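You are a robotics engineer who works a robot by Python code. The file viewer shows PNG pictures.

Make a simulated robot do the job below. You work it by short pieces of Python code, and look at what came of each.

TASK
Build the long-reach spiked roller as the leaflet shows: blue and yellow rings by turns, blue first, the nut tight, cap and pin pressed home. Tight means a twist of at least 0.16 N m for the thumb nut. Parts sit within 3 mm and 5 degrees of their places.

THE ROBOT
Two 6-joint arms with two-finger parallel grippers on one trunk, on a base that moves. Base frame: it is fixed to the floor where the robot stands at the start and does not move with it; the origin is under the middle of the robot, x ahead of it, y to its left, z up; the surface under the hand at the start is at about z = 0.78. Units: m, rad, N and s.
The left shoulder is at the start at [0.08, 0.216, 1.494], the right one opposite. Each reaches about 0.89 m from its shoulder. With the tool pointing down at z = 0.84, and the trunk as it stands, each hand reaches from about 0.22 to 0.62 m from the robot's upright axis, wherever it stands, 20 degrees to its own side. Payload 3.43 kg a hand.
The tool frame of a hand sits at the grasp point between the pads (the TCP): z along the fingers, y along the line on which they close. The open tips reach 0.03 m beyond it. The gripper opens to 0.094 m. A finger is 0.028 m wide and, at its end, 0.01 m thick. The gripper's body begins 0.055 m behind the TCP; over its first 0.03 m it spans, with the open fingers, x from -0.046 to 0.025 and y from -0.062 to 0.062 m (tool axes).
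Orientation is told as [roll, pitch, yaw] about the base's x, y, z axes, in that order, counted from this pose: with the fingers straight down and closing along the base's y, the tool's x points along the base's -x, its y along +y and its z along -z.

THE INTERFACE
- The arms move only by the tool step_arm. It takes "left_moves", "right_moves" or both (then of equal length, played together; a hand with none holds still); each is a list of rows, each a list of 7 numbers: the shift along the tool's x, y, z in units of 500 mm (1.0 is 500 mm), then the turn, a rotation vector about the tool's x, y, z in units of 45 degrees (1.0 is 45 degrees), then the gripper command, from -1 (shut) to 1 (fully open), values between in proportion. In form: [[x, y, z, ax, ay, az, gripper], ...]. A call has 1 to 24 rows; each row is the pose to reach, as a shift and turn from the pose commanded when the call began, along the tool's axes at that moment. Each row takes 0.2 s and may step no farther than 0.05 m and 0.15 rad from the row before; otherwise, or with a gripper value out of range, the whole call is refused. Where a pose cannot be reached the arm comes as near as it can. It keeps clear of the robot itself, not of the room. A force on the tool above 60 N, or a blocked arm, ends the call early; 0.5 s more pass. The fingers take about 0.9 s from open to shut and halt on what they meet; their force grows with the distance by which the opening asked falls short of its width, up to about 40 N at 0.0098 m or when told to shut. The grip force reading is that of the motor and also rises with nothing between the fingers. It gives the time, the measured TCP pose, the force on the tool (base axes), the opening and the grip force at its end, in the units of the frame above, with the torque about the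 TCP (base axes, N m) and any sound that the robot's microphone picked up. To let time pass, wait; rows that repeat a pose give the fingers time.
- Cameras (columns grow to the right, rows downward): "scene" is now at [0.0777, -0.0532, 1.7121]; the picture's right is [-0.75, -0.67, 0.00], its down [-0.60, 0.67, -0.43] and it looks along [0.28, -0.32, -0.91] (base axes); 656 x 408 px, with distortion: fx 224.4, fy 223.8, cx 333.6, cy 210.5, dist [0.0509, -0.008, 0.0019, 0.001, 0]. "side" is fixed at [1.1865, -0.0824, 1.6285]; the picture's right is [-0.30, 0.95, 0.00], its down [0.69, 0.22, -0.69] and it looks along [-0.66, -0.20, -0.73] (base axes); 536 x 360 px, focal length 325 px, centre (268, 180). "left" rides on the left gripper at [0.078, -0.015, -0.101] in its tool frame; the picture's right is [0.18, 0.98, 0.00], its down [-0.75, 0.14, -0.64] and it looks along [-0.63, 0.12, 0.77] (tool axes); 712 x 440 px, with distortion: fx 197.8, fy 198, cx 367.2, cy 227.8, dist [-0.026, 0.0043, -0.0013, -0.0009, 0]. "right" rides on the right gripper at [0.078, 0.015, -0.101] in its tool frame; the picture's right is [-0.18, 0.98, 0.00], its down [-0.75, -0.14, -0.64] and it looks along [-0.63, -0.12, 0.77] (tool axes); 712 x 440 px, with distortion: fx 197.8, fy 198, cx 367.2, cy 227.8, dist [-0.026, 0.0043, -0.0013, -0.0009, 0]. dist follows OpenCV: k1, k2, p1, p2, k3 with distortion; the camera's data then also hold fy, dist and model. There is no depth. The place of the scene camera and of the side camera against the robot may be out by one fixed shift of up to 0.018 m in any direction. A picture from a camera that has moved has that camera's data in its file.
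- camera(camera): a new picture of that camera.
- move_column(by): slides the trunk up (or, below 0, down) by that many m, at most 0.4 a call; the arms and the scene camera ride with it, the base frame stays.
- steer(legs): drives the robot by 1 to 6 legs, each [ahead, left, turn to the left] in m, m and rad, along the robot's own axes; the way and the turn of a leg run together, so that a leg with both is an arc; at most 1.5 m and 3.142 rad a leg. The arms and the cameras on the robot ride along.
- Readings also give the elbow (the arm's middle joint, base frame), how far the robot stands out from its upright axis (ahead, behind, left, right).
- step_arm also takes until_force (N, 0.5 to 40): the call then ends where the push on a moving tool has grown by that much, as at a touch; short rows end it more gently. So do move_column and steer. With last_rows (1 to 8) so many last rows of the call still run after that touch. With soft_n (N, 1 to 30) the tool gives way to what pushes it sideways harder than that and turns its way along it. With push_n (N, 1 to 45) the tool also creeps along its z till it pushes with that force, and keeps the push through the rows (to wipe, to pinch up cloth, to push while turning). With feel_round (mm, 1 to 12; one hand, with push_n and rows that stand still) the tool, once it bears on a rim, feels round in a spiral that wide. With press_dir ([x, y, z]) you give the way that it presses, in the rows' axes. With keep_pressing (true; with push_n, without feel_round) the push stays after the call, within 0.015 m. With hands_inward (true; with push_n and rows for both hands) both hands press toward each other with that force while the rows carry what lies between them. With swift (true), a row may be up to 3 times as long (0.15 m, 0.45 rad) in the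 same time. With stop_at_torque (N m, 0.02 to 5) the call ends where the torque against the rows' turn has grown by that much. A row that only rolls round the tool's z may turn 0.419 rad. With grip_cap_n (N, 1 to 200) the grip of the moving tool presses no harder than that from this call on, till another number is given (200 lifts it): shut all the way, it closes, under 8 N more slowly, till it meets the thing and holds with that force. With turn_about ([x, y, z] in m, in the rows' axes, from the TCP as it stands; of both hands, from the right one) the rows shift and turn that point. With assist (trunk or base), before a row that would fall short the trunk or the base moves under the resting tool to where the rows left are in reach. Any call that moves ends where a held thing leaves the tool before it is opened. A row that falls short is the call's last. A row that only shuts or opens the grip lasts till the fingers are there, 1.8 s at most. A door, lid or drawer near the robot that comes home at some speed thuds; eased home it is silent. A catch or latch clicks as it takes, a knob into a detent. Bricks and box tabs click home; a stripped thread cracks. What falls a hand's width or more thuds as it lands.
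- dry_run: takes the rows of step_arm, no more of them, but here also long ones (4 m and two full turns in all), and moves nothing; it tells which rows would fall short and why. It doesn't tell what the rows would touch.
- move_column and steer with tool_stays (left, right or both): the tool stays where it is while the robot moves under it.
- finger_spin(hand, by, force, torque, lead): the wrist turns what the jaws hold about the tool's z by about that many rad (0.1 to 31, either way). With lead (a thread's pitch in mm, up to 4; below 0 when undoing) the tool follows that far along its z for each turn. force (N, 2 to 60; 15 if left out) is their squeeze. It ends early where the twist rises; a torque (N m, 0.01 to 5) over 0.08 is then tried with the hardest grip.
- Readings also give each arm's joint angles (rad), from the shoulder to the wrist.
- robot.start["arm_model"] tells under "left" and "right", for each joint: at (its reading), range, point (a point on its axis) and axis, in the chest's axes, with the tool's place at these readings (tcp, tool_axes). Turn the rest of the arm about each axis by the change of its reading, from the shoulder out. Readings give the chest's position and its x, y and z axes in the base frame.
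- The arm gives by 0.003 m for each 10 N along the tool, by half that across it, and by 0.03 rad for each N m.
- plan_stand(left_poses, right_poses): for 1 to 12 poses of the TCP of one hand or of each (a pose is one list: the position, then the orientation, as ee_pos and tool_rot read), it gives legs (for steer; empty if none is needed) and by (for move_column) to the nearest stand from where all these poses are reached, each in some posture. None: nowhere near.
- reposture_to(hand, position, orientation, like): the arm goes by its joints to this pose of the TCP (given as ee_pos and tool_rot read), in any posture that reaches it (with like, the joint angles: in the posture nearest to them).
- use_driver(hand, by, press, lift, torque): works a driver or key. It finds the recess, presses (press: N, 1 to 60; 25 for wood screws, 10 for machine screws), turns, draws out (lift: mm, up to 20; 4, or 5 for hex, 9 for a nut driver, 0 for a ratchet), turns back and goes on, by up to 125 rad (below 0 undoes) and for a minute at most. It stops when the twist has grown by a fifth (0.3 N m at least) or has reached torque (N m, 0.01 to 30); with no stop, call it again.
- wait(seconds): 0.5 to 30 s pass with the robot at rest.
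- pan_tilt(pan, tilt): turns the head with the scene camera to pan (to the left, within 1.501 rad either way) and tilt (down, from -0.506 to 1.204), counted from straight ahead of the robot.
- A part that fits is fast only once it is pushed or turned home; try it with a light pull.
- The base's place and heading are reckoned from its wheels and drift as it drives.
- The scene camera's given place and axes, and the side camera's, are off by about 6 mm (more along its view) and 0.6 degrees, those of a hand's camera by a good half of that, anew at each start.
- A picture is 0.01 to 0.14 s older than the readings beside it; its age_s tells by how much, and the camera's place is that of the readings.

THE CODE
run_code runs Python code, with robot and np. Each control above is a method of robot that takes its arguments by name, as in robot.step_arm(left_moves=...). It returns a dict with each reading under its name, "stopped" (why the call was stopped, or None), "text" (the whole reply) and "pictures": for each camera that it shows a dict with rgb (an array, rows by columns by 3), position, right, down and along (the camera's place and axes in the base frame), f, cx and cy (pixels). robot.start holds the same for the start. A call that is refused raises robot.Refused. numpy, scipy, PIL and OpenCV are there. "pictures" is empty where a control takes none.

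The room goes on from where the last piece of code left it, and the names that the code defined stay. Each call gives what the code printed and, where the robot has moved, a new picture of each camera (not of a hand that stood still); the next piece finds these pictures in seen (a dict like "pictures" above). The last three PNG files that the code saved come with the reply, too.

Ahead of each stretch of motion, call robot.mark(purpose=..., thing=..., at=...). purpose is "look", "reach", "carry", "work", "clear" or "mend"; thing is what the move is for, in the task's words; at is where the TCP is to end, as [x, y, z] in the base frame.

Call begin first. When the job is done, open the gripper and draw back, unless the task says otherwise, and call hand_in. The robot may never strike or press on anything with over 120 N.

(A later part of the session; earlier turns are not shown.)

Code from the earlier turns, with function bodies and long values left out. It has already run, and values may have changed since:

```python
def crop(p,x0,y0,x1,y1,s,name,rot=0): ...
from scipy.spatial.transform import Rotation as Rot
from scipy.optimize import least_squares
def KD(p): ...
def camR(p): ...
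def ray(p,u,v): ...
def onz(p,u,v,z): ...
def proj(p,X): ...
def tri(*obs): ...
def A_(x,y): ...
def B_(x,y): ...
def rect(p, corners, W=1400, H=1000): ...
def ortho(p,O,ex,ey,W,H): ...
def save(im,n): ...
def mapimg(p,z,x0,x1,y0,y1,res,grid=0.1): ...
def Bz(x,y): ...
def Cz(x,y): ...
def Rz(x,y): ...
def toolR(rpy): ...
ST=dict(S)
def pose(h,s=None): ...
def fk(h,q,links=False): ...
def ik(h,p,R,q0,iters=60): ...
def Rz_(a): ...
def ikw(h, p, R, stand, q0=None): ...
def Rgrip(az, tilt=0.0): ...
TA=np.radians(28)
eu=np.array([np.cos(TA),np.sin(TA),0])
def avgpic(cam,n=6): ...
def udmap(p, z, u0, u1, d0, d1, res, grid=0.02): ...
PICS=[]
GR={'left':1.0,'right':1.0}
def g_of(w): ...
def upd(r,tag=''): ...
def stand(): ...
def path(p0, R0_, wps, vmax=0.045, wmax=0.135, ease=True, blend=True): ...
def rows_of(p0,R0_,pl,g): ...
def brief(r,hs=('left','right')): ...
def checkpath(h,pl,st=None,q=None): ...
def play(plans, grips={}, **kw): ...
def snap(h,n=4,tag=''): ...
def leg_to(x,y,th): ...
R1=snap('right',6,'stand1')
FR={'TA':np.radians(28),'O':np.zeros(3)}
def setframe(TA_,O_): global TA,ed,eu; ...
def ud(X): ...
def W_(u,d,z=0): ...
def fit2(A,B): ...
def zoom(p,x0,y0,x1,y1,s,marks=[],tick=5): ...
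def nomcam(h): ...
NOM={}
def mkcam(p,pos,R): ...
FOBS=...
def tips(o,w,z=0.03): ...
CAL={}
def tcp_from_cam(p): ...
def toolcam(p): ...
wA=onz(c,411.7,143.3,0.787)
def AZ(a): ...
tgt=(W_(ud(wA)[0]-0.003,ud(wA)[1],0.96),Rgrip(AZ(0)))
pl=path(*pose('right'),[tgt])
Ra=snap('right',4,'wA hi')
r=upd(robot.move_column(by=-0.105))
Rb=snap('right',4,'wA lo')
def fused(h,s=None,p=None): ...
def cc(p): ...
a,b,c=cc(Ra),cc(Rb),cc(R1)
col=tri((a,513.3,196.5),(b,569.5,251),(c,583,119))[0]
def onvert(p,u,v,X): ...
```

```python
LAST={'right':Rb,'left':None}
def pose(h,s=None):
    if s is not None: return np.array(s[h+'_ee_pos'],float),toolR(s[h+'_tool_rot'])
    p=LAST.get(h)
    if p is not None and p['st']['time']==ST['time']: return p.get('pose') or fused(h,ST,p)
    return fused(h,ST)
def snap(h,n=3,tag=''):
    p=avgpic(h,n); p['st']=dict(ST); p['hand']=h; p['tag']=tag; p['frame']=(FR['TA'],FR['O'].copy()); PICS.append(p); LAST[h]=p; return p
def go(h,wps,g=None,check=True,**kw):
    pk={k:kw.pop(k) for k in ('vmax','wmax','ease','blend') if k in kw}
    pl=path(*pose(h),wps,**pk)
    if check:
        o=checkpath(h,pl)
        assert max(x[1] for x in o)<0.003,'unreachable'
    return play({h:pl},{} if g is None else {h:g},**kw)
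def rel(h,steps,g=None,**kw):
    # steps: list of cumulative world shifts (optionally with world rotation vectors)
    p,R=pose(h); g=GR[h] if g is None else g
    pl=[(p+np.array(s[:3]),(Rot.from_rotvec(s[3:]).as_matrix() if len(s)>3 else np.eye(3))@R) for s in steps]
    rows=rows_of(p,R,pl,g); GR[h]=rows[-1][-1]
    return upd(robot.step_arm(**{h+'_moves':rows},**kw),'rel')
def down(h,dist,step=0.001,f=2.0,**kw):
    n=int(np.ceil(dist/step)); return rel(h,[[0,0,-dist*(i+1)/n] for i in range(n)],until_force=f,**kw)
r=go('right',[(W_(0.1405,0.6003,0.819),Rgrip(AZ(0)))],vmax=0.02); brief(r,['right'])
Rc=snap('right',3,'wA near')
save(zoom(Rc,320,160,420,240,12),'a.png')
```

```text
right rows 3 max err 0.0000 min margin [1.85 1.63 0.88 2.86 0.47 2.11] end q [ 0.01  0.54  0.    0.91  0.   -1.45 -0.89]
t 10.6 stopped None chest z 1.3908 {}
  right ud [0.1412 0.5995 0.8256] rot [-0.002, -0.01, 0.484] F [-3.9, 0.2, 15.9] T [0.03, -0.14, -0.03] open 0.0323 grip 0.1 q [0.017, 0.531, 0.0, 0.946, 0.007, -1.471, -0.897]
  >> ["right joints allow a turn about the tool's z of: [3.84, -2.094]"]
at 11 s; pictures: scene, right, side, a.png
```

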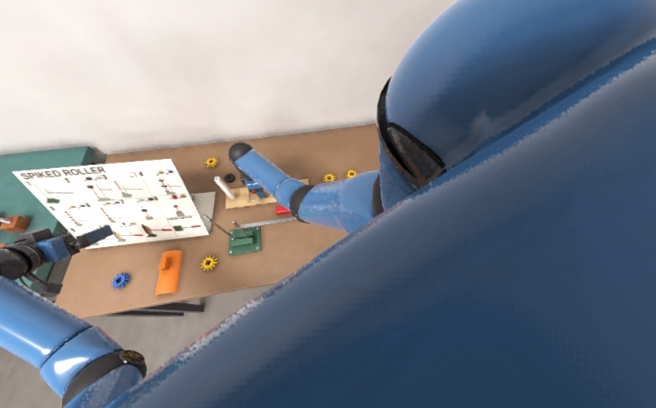

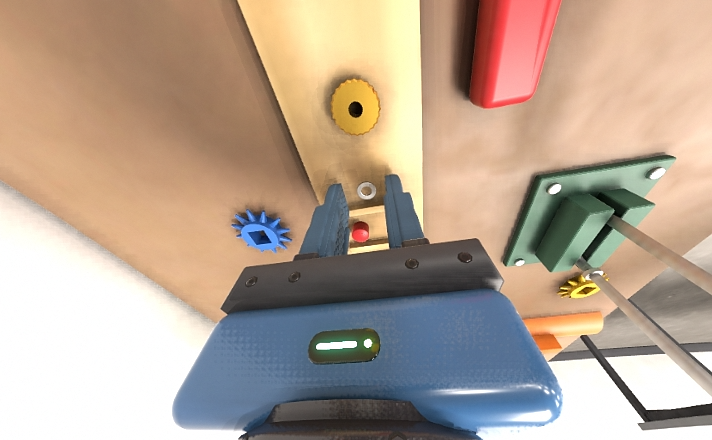

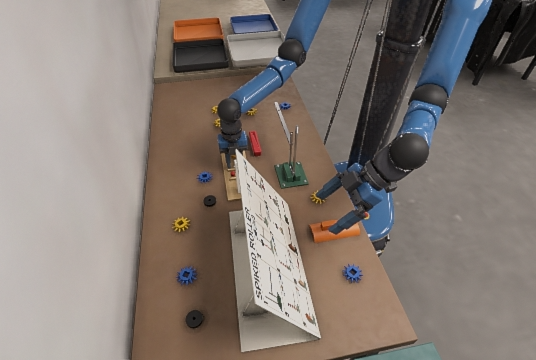

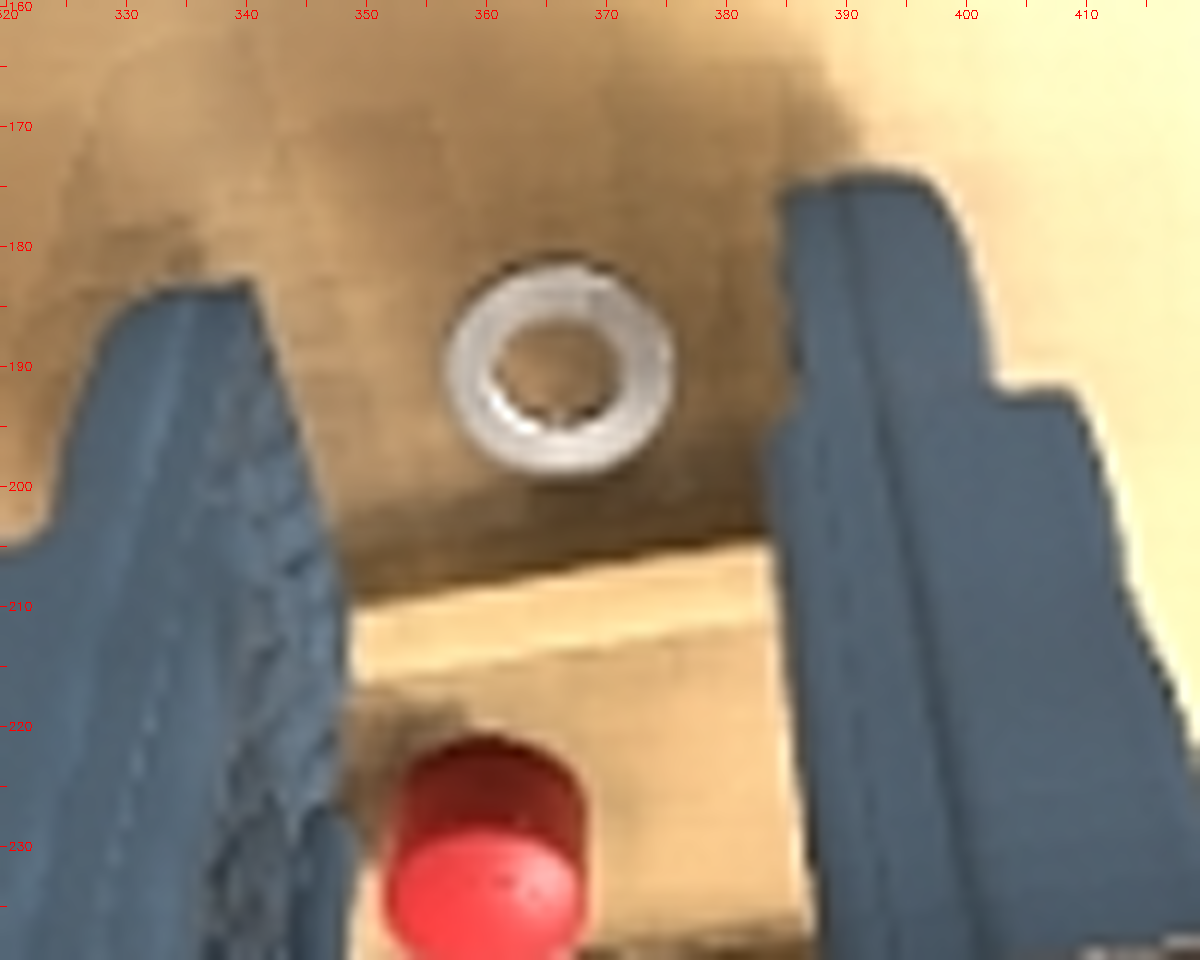

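```python
tc=toolcam(Rc)
def ontool(p,u,v,z):
    return onz(toolcam(p),u,v,z)
print('rail top edge',ontool(Rc,350,210.2,0.03),ontool(Rc,383,204.8,0.03),'far edge',ontool(Rc,366,213.6,0.03))
for z in (0.040,0.044,0.048): print(z,'washer',ontool(Rc,366.1,190.2,z),'OD',np.linalg.norm(ontool(Rc,356.9,191.5,z)-ontool(Rc,375.3,188.9,z)),'rail foot',ontool(Rc,366,200,z+0.0016))
X,e=tri((cc(Ra),367.6,141.5),(cc(Rb),368.7,175.6),(cc(R1),411.7,143.3),(cc(Rc),366.1,190.2)); print(ud(X),e)
X,e=tri((cc(Ra),349.8,157.2),(cc(R1),399.5,160.5)); print('rail corner',ud(X),e)
save(zoom(R1,390,125,450,185,16),'a.png')
```

```text
rail top edge [-0.0121 -0.0155  0.03  ] [-0.0116  0.0123  0.03  ] far edge [-0.0179 -0.003   0.03  ]
0.04 washer [-0.0015  0.      0.04  ] OD 0.015489918677569797 rail foot [-0.0118 -0.002   0.0416]
0.044 washer [-0.0037 -0.0004  0.044 ] OD 0.015914586827096 rail foot [-0.0142 -0.0025  0.0456]
0.048 washer [-0.0059 -0.0008  0.048 ] OD 0.016339254976622204 rail foot [-0.0167 -0.0029  0.0496]
[0.1458 0.6003 0.7813] [array([-0.3,  0.5]), array([0.3, 0.4]), array([-0.4, -0.6]), array([0.4, 0.1])]
rail corner [0.1805 0.6368 0.7271] [array([ 0.2, -0.2]), array([-0.1,  0.3])]
at 11 s; pictures: a.png
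```

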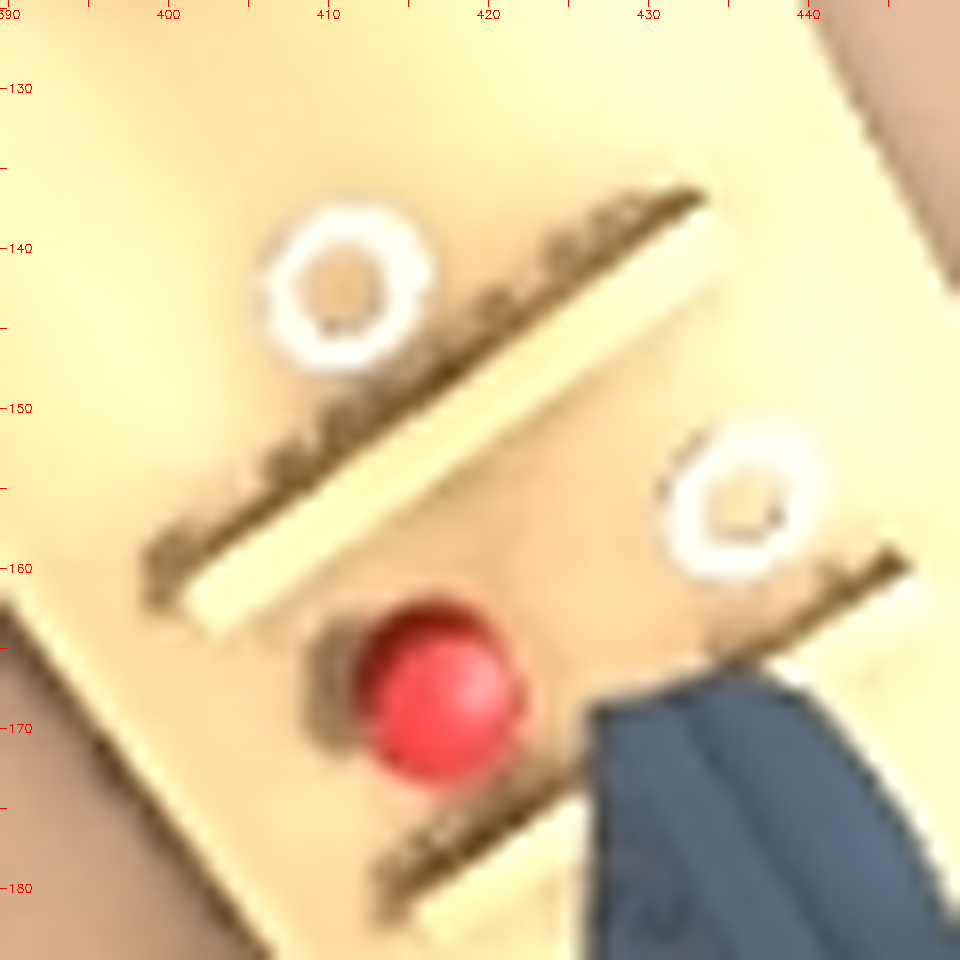

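```python
robot.mark(purpose='mend',thing='washer',at=list(W_(0.137,0.6003,0.826)))
r=rel('right',[[0,0,0.0075],list(-0.0038*eu+[0,0,0.0075])]); brief(r,['right'])
robot.mark(purpose='reach',thing='washer',at=list(W_(0.137,0.6003,0.812)))
r=down('right',0.021,0.0012,2.0); brief(r,['right'])
Rd=snap('right',3,'wA touch')
save(zoom(Rd,320,160,420,240,12),'a.png')
```

```text
t 11.4 stopped None chest z 1.3901 {}
  right ud [0.1361 0.5972 0.825 ] rot [-0.002, -0.002, 0.484] F [-0.2, 0.8, 0.1] T [-0.02, 0.02, -0.01] open 0.0324 grip 0.1 q [0.019, 0.508, 0.0, 0.988, 0.002, -1.492, -0.899]
  >> ["right joints allow a turn about the tool's z of: [3.84, -2.094]"]
t 13.8 stopped stopped in row 10 (right hand): the force on the tool changed by as much as was asked; the commanded pose now lies on the row's line, as far along as the tool got chest z 1.3902 {}
  right ud [0.138  0.5986 0.8187] rot [0.0, -0.002, 0.484] F [-1.0, 0.2, 1.0] T [0.02, 0.0, 0.0] open 0.0324 grip 0.5 q [0.019, 0.522, 0.0, 0.937, 0.002, -1.457, -0.901]
  >> ["right joints allow a turn about the tool's z of: [3.84, -2.094]", "stopped in row 10 (right hand): the force on the tool changed by as much as was asked; the commanded pose now lies on the row's line, as far along as the tool got"]
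at 14 s; pictures: scene, right, side, a.png
```

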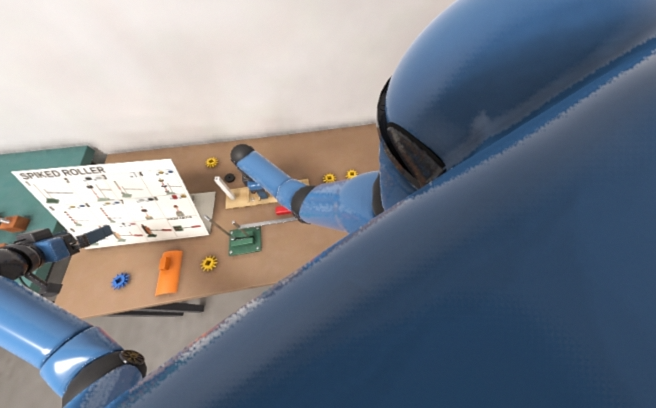

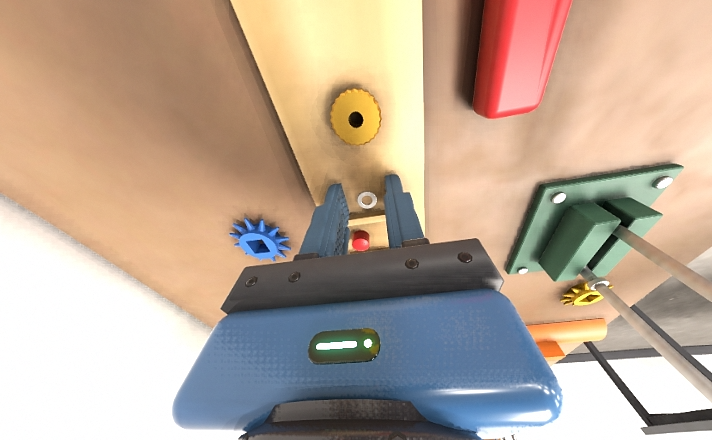

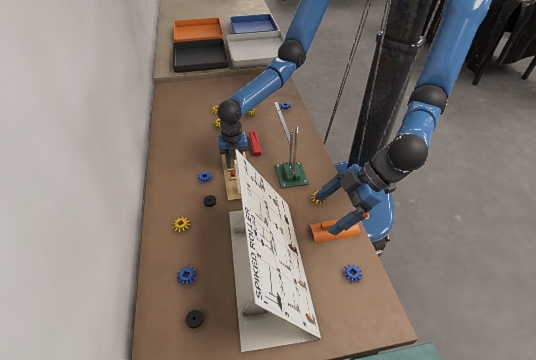

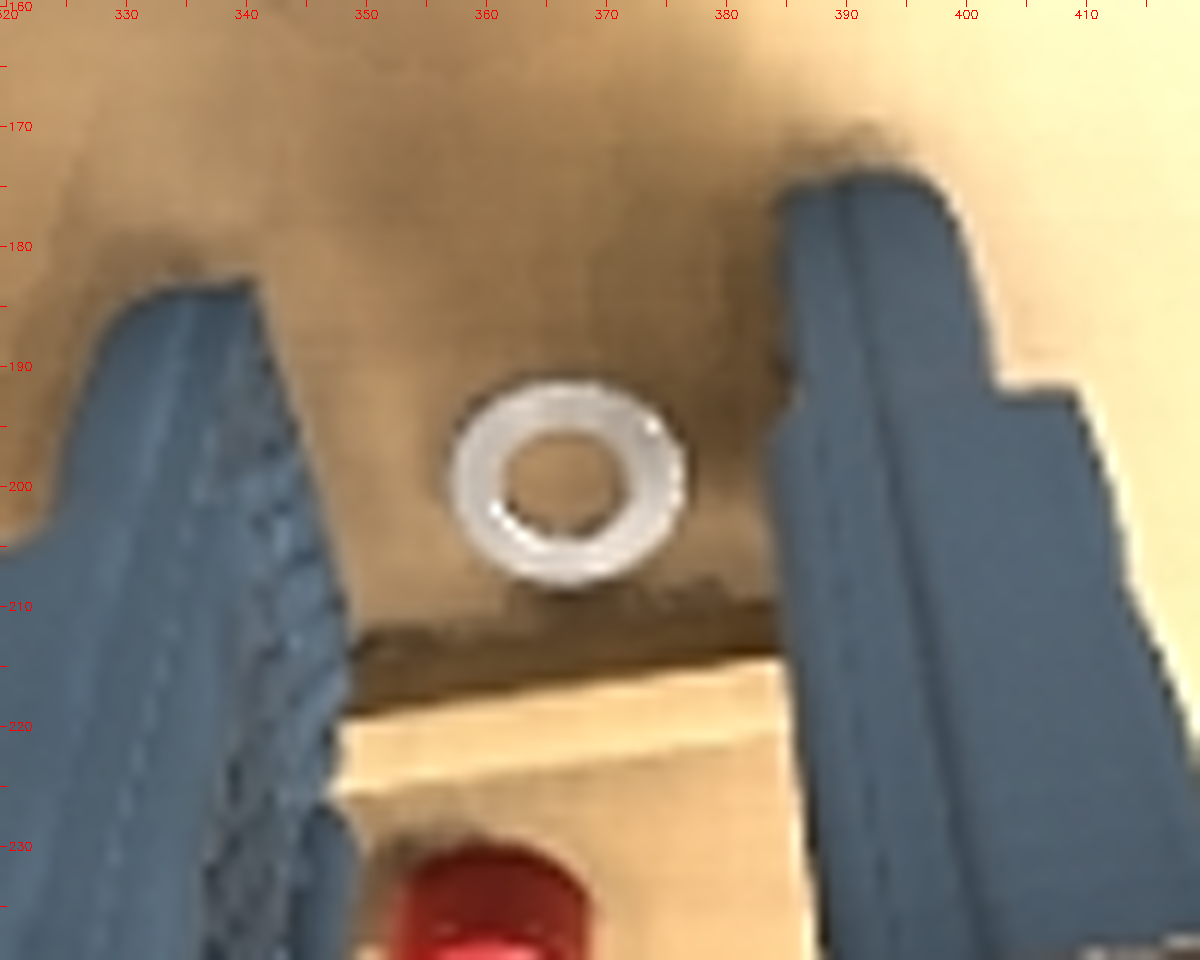

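```python
r=rel('right',[[0,0,0]],g=-1); brief(r,['right'])
Re=snap('right',3,'wA grip')
save(zoom(Re,320,160,420,240,12),'a.png')
print(ud(pose('right')[0]))
```

```text
t 14.7 stopped None chest z 1.3902 {}
  right ud [0.1366 0.5992 0.8169] rot [0.0, 0.0, 0.484] F [0.7, 0.6, 1.3] T [0.03, 0.0, 0.01] open 0.0138 grip 39.6 q [0.021, 0.522, 0.0, 0.939, 0.002, -1.459, -0.901]
  >> ["right joints allow a turn about the tool's z of: [3.84, -2.094]"]
[0.137  0.5998 0.8181]
at 15 s; pictures: scene, right, side, a.png
```

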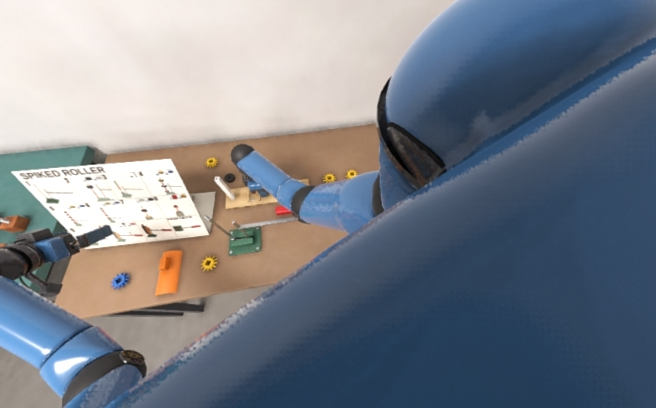

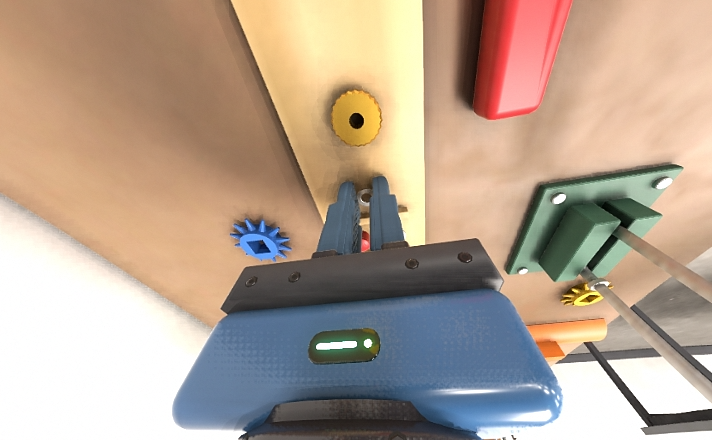

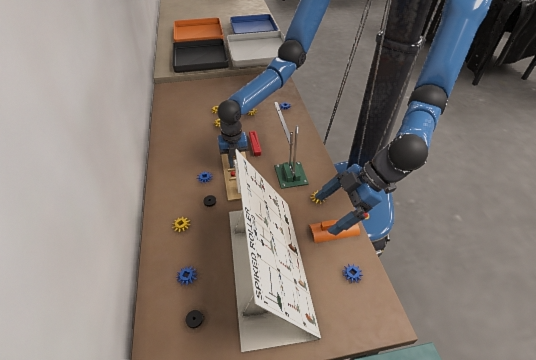

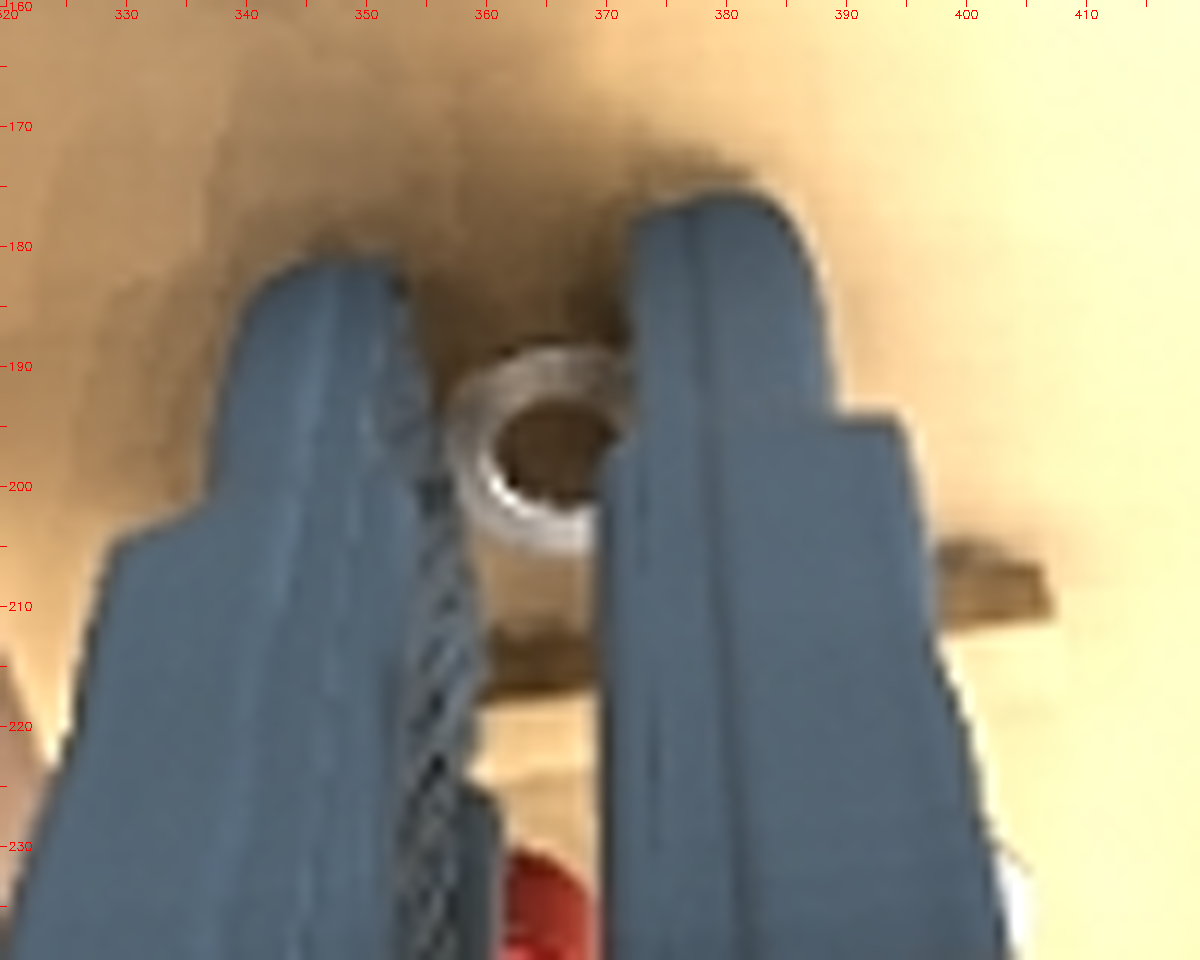

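```python
AX=np.array([0.2414,0.408])
robot.mark(purpose='carry',thing='washer',at=list(W_(AX[0]-0.003,AX[1],0.985)))
r=upd(robot.move_column(by=0.118)); brief(r,['right']); print(r['trunk travel left (down, up)'])
Rf=snap('right',3,'wA lifted')
R_=Rgrip(AZ(0))
r=go('right',[(W_(0.175,0.53,1.035),R_),(W_(0.222,0.445,1.072),R_),(W_(AX[0]-0.003,AX[1],1.072),R_)]); brief(r,['right'])
Rg=snap('right',4,'wA hover')
save(zoom(Rg,320,130,420,230,12),'a.png')
```

```text
t 16.7 stopped None chest z 1.5086 {}
  right ud [0.1359 0.6003 0.9353] rot [-0.002, -0.002, 0.484] F [-0.3, 0.2, 0.0] T [-0.01, -0.02, -0.01] open 0.0138 grip 39.9 q [0.021, 0.524, 0.0, 0.937, 0.002, -1.457, -0.902]
[-0.84, 0.0]
right rows 8 max err 0.0000 min margin [1.46 1.54 0.99 2.86 0.04 2.12] end q [-0.41  0.39  0.    1.58  0.   -1.97 -0.47]
t 18.7 stopped None chest z 1.5086 {}
  right ud [0.2363 0.4069 1.0734] rot [-0.002, 0.0, 0.484] F [0.1, 0.4, 0.1] T [0.0, -0.01, 0.0] open 0.0138 grip 39.7 q [-0.405, 0.389, 0.0, 1.587, 0.0, -1.972, -0.475]
  >> ["right joints allow a turn about the tool's z of: [3.491, -2.443]"]
at 19 s; pictures: scene, right, left, side, a.png
```

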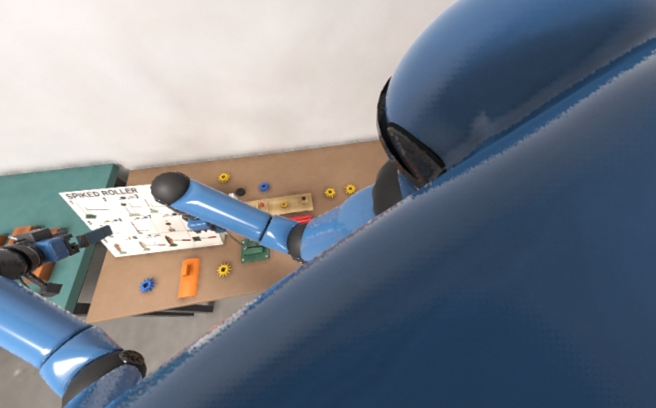

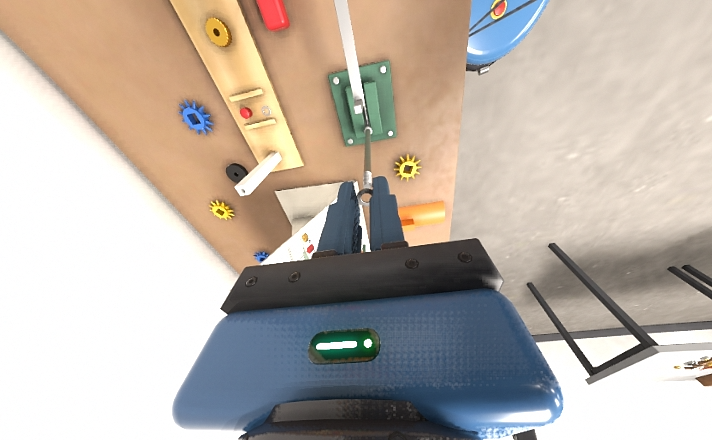

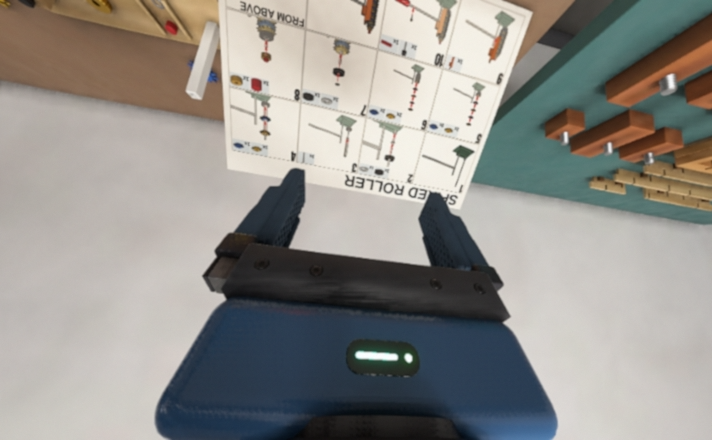

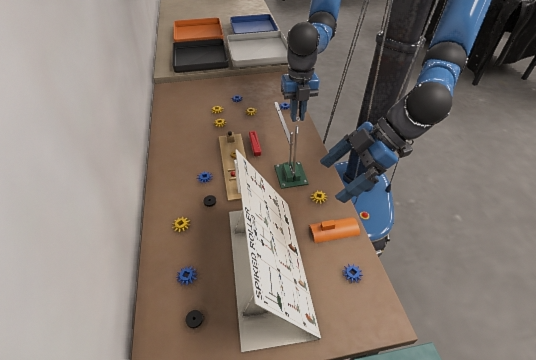

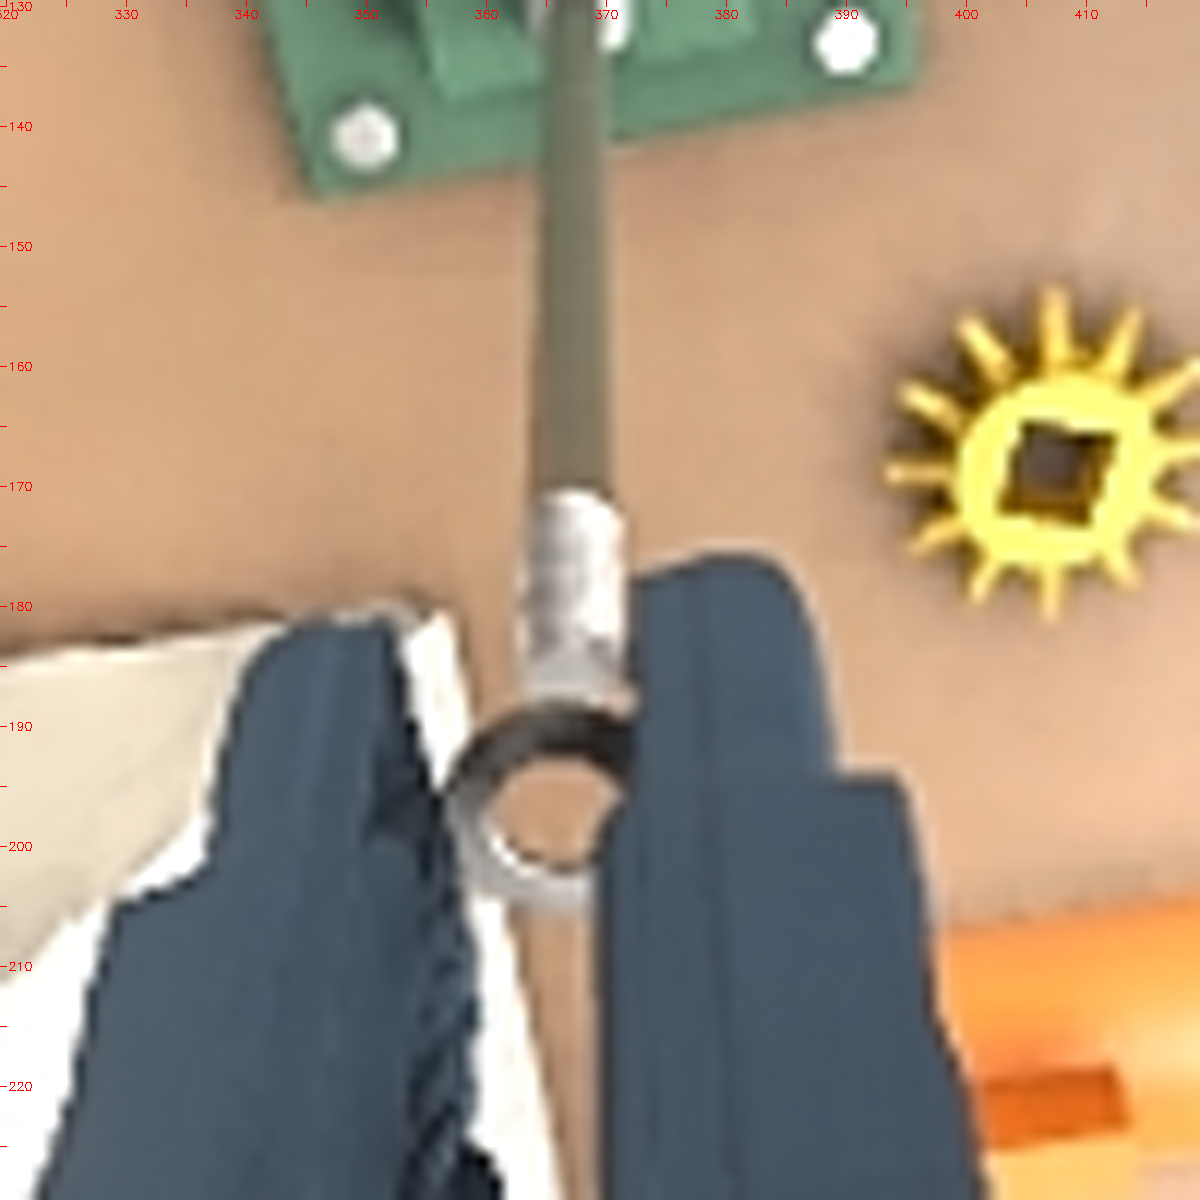

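```python
def blob(p,X,rad,kind,it=2):
    # centroid of a round feature on the level plane through X, found in a rectified patch
    c=cc(p); X=np.array(X,float); n=41
    for k in range(it):
        res=2*rad/n
        im=ortho(c,X+np.array([-(n//2)*res,-(n//2)*res,0]),[res,0,0],[0,res,0],n,n).astype(float)
        if kind=='white': v=im.min(2)
        elif kind=='dark': v=-im.max(2)
        elif kind=='blue': v=im[...,2]
        yy,xx=np.mgrid[:n,:n]-n//2; m=np.hypot(xx,yy)<=n//2
        lo,hi=np.percentile(v[m],25),np.percentile(v[m],90)
        w=np.clip((v-lo)/(hi-lo+1e-6)*2.5-0.75,0,1)*m
        X=X+np.array([(w*xx).sum(),(w*yy).sum(),0])/w.sum()*res
    return proj(c,X)[0]
LM={'s1':(W_(0.1699,0.4427,0.7835),0.009,'white'),'s2':(W_(0.1686,0.3655,0.7835),0.009,'white'),'s3':(W_(0.2658,0.4424,0.7835),0.009,'white'),'s4':(W_(0.2655,0.365,0.7835),0.009,'white'),
    'nut':(W_(0.0838,0.5952,0.791),0.008,'dark'),'wA':(W_(0.1458,0.6003,0.7815),0.011,'blue'),'wB':(W_(0.1885,0.5795,0.7815),0.011,'blue')}
views=[R1,Ra,Rb,Rc,Rd,Rf,Rg]
vis={'s1':[0,1,2,3,4,5,6],'s2':[0,1,2,3,4,5,6],'s3':[0,1,2,3,4,5,6],'s4':[6],'nut':[0,1,2,3,4,5,6],'wA':[0,1,2,3,4],'wB':[0,1,6]}
OBS=[];tiles=[]
for nm,(X,rad,kind) in LM.items():
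    row=[]
    for i,p in enumerate(views):
        if i in vis[nm]:
            uv=blob(p,X,rad,kind,3); OBS.append((i,nm,uv))
            x0,y0=int(uv[0])-12,int(uv[1])-12
            row.append(zoom(p,x0,y0,x0+25,y0+25,6,[(uv,(255,0,0),2)],tick=1000))
        else: row.append(np.zeros((150,150,3),np.uint8))
    tiles.append(np.hstack(row))
save(np.vstack(tiles),'a.png'); save(Rf['rgb'],'b.png'); save(zoom(Rg,345,85,390,215,9),'c.png')
```

```text
at 19 s; pictures: a.png, b.png, c.png
```

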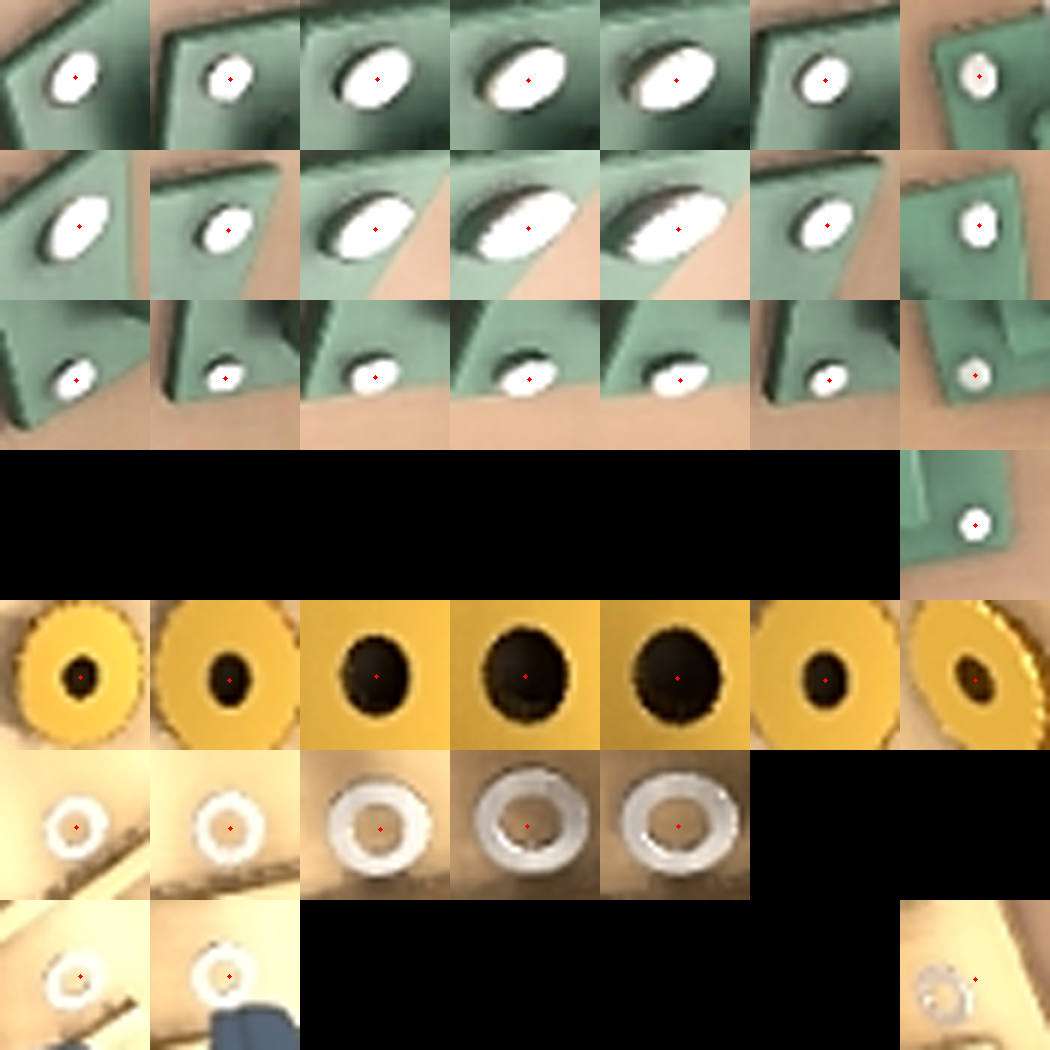

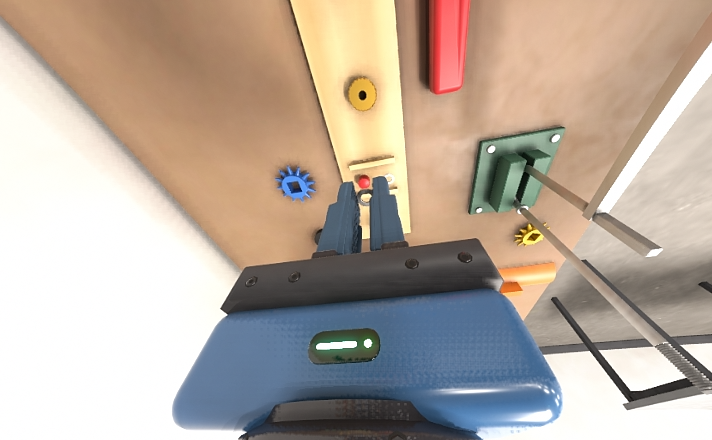

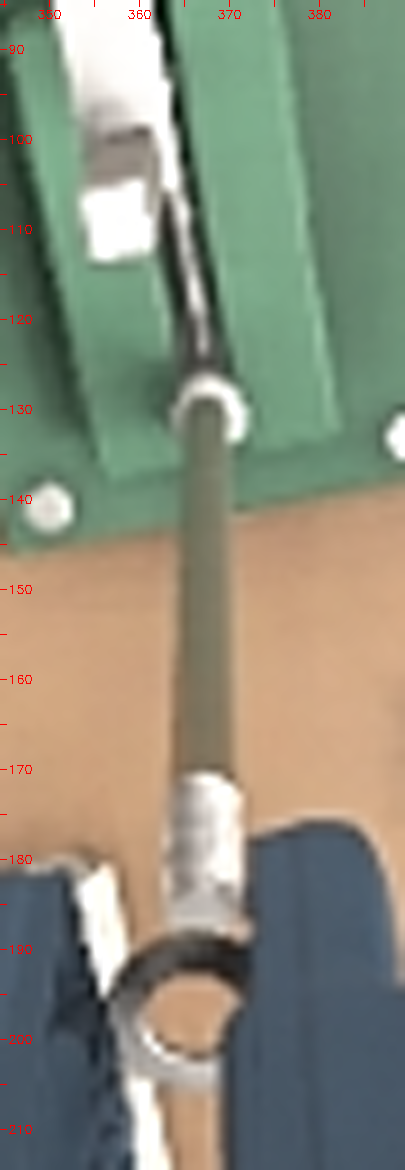

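```python
OBS=[o for o in OBS if o[1] not in('wB',) and not (o[1]=='wA')]
OBS+=[(0,'wA',(411.1,142.6)),(1,'wA',(367.6,141.5)),(2,'wA',(368.7,175.6)),(3,'wA',(366.1,190.2)),(4,'wA',(366.8,199.6)),
      (0,'wB',(435.8,155.8)),(1,'wB',(386.7,169.3)),
      (1,'collar',(513.3,196.5)),(2,'collar',(569.5,251.0)),(6,'collar',(367.6,130.6)),
      (1,'post',(624,223.5)),(6,'post',(357.6,109.2)),
      (1,'tip',(671.5,342.3)),(6,'tip',(367.2,186.8))]
def BA(views,OBS,X0,h='right',fing=True,sig=0.25,vert=True):
    names=sorted(set(o[1] for o in OBS)); nv=len(views)
    P0=[fused(h,p['st'],p) for p in views]
    def unpack(x):
        t=NOM[h][0]+x[:3]; R=NOM[h][1]@Rot.from_rotvec(x[3:6]).as_matrix()
        ps=[(P0[i][0]+x[10+6*i:13+6*i],Rot.from_rotvec(x[13+6*i:16+6*i]).as_matrix()@P0[i][1]) for i in range(nv)]
        X={n:x[10+6*nv+3*k:13+6*nv+3*k] for k,n in enumerate(names)}
        return t,R,ps,X
    def f(x):
        t,R,ps,X=unpack(x); cams=[mkcam(views[i],ps[i][0]+ps[i][1]@t,ps[i][1]@R) for i in range(nv)]
        r=[(proj(cams[i],X[n])[0]-np.array(uv))/(sig*(2 if n in('tip','post','collar') else 1)) for i,n,uv in OBS]
        r+=[x[:3]/0.004,x[3:6]/0.005,(x[10:10+6*nv].reshape(nv,6)/[.0006,.0006,.0006,.0009,.0009,.0009]).ravel()]
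        c=mkcam(views[0],t,R)
        for o,px in FOBS[h]:
            pr=proj(c,tips(o+x[7],x[6],0.03+x[8])+[x[9],0,0])
            r+=[(pr[k]-np.array(px[k]))/0.35 for k in range(4) if px[k][0] is not None]
        r+=[[x[7]/0.002,x[8]/0.004,x[9]/0.0005]]
        if vert and 'tip' in X and 'collar' in X: r+=[(X['tip']-X['collar'])[:2]/0.0007]
        return np.concatenate(r)
    x0=np.r_[np.zeros(6),0.0268,0,0,0,np.zeros(6*nv),np.concatenate([X0[n] for n in names])]
    s=least_squares(f,x0,x_scale=0.001); t,R,ps,X=unpack(s.x)
    cov=np.linalg.inv(s.jac.T@s.jac); sdv=np.sqrt(np.diag(cov))
    print('cam',s.x[:10],'\n sd',sdv[:10],'cost',2*s.cost,len(s.fun)-len(s.x))
    for k,n in enumerate(names): print(n,ud(X[n]),sdv[10+6*nv+3*k:13+6*nv+3*k])
    print('big',[(OBS[k][:2],s.fun[2*k:2*k+2].round(1)) for k in range(len(OBS)) if np.abs(s.fun[2*k:2*k+2]).max()>2])
    return t,R,ps,X
FOBS['right'][1]=(0.0324,[(340.5,182.9),(None,None),(384.4,175.0),(None,None)])
FOBS['right'].append((0.0138,[(352.6,180.8),(None,None),(371.8,177.4),(None,None)]))
X0={k:v[0] for k,v in LM.items()}; X0.update(collar=W_(0.2414,0.408,0.826),post=W_(0.189,0.408,0.953),tip=W_(0.2414,0.408,1.02))
OB2=[o for o in OBS if o[1]!='s4']
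t,R,ps,X=BA(views,OB2,X0)
print('washer A in tool at touch',ps[4][1].T@(X['wA']-ps[4][0]),'tcp',ud(ps[4][0]))
print('tip in tool now',ps[6][1].T@(X['tip']-ps[6][0]),'tcp',ud(ps[6][0]))
tcx=mkcam(Rg,t,R); zw=(ps[4][1].T@(X['wA']-ps[4][0]))[2]
print('held washer',onz(tcx,366.3,196.7,zw))
```

```text
cam [ 0.0006  0.0011 -0.0033  0.0044 -0.0011 -0.0033  0.0273  0.0011  0.0034 -0.    ] 
 sd [0.0007 0.0004 0.0028 0.0021 0.0024 0.0017 0.0003 0.0003 0.0028 0.0005] cost 23.937731410479717 74
collar [0.2415 0.4073 0.8236] [0.0008 0.0008 0.003 ]
nut [0.082  0.5951 0.7948] [0.0007 0.0004 0.0031]
post [0.1894 0.4078 0.9501] [0.0007 0.0007 0.0029]
s1 [0.1669 0.4458 0.7865] [0.0007 0.0006 0.0029]
s2 [0.1662 0.3698 0.787 ] [0.0008 0.0007 0.0029]
s3 [0.2619 0.445  0.7868] [0.0008 0.0008 0.0029]
tip [0.2418 0.4074 1.0157] [0.0008 0.0007 0.0029]
wA [0.1422 0.5995 0.7849] [0.0009 0.0004 0.0031]
wB [0.191  0.5782 0.7729] [0.0044 0.0028 0.0115]
big []
washer A in tool at touch [-0.0043  0.0002  0.033 ] tcp [0.1378 0.5996 0.8179]
tip in tool now [-0.0058  0.0002  0.0577] tcp [0.2359 0.4075 1.0735]
held washer [-0.0016  0.0003  0.033 ]
at 19 s; pictures: none, as the robot has not moved
```

```python
CAL['right']=(t+np.array([0,0,-0.0034]),R)
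for p,q in zip(views,ps): p['pose']=q
XW={k:v+[0,0,0.0034] for k,v in X.items()}
LMU={k:ud(v) for k,v in XW.items()}
r=rel('right',[list(0.003*eu+[0,0,-0.011]),list(0.0042*eu+[0,0,-0.017]),list(0.0042*eu+[0,0,-0.019])]); brief(r,['right'])
Rh=snap('right',4,'wA near tip')
pr=proj(toolcam(Rh),[[-0.0016,0.0003,0.0296],[-0.0016,0.0003,0.035]])
print(pr)
save(zoom(Rh,345,165,390,215,22,[(pr,(255,0,0),3)]),'a.png')
```

```text
t 19.7 stopped None chest z 1.5086 {}
  right ud [0.2424 0.4069 1.0526] rot [0.0, -0.002, 0.484] F [0.1, 0.0, 0.1] T [0.03, -0.03, 0.02] open 0.0138 grip 39.7 q [-0.41, 0.389, 0.0, 1.522, 0.002, -1.908, -0.469]
  >> ["right joints allow a turn about the tool's z of: [3.316, -2.443]"]
[[366.3114 196.7075]
 [366.3504 193.2935]]
at 20 s; pictures: scene, right, side, a.png
```

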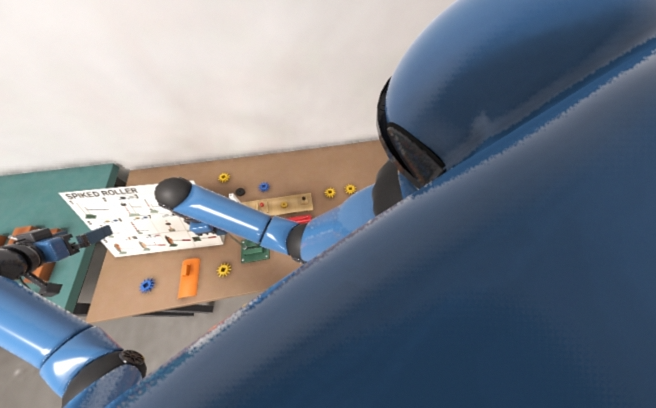

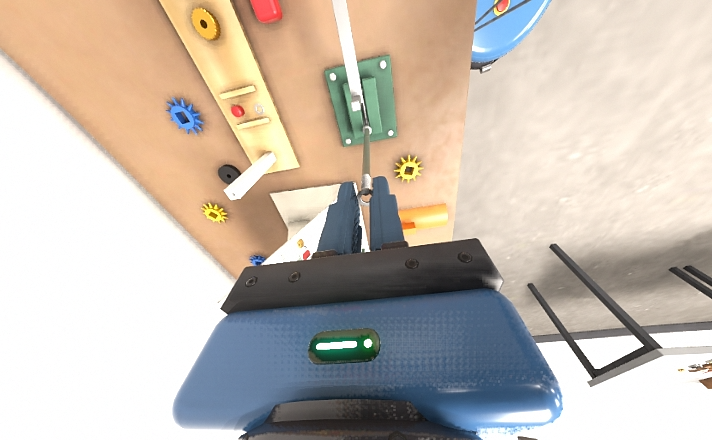

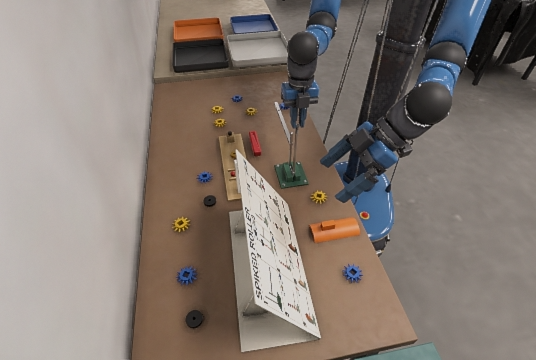

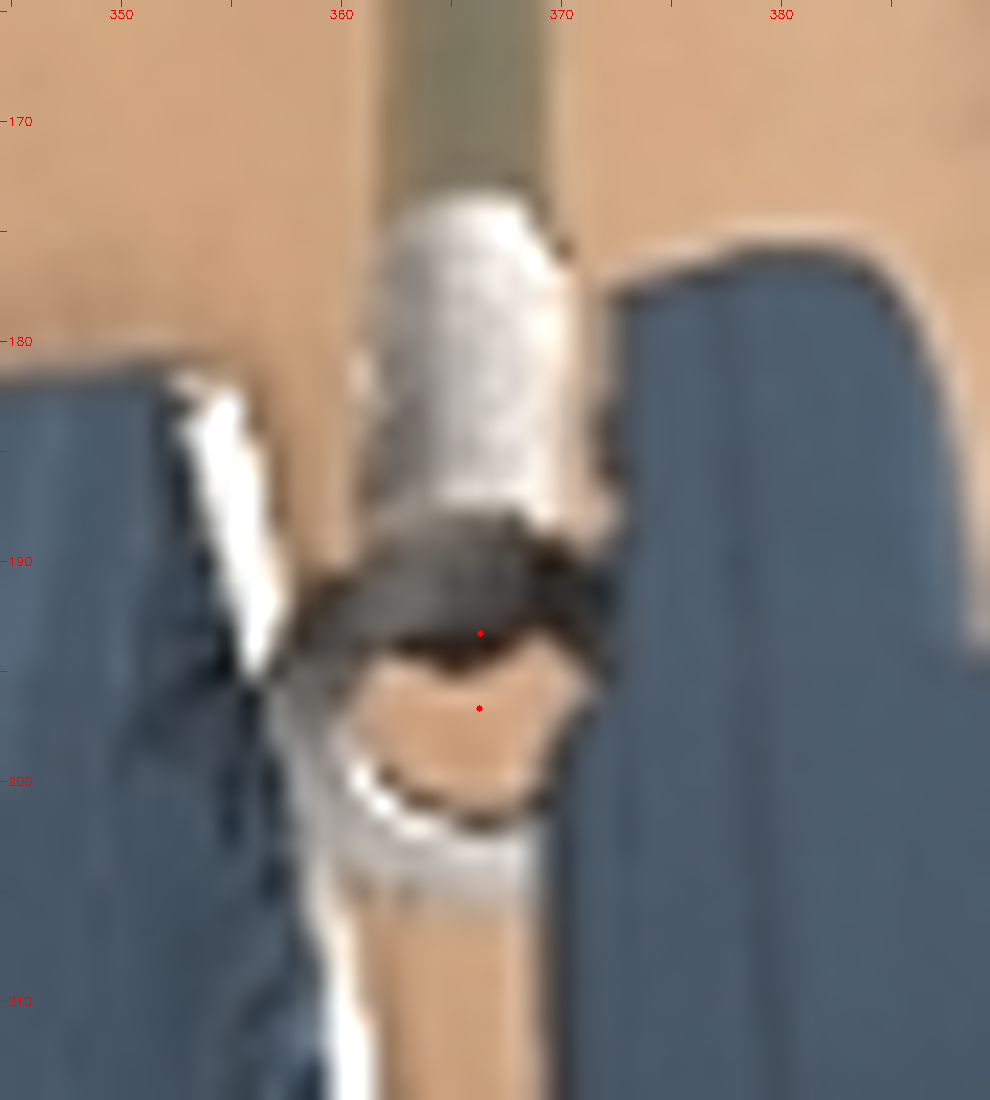

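```python
pp,RR=pose('right'); print(ud(pp),ud(Rg['pose'][0]))
zt=(RR.T@(XW['tip']-pp)); print('tip pred in tool',zt,proj(toolcam(Rh),zt))
print('tip seen',ontool(Rh,365.4,191.1,zt[2]))
# thread start near arc
for p,v,u in ((Rg,170.2,367.3),(Rh,173.0,365.8)):
    P_,R_=p.get('pose') or pose('right')
    for zz in (0.991,0.993):
        z=(R_.T@(W_(0.2416,0.4074,zz)-P_))[2]; print(zz,ontool(p,u,v,z))
def locate(p,obs,sig=0.25,LMs=None):
    h=p['hand']; P0,R0_=fused(h,p['st'],p); LMs=LMs or LMU
    def f(x):
        R=Rot.from_rotvec(x[3:]).as_matrix()@R0_; c=mkcam(p,P0+x[:3]+R@CAL[h][0],R@CAL[h][1])
        return np.r_[np.concatenate([(proj(c,W_(*LMs[n]))[0]-np.array(uv))/sig for n,uv in obs]),x[:3]/0.0006,x[3:]/0.0009]
    s=least_squares(f,np.zeros(6),x_scale=1e-3); return (P0+s.x[:3],Rot.from_rotvec(s.x[3:]).as_matrix()@R0_),s
obs=[(n,blob(Rh,W_(*LMU[n]),*LM[n][1:],3)) for n in ('s1','s2','s3','nut')]
ps_,s=locate(Rh,obs); print(ud(ps_[0]),s.x,s.fun.round(1))
save(np.hstack([zoom(Rg,345,90,385,140,14),zoom(Rh,345,90,385,140,14)]),'a.png')
```

```text
[0.2428 0.4073 1.0532] [0.2359 0.4075 1.0735]
tip pred in tool [ 0.001 -0.     0.034] [[365.342  191.1179]]
tip seen [0.0011 0.     0.034 ]
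0.991 [-0.0025  0.0008  0.0825]
0.993 [-0.0016  0.001   0.0805]
0.991 [0.0038 0.0006 0.0622]
0.993 [0.0047 0.0008 0.0602]
[0.2421 0.4074 1.0533] [-0.0006 -0.0004  0.0001 -0.0003  0.0004 -0.0002] [ 0.3 -0.4 -0.5  0.2  0.3  0.  -0.2 -0.3 -1.  -0.7  0.2 -0.4  0.4 -0.2]
at 20 s; pictures: a.png
```

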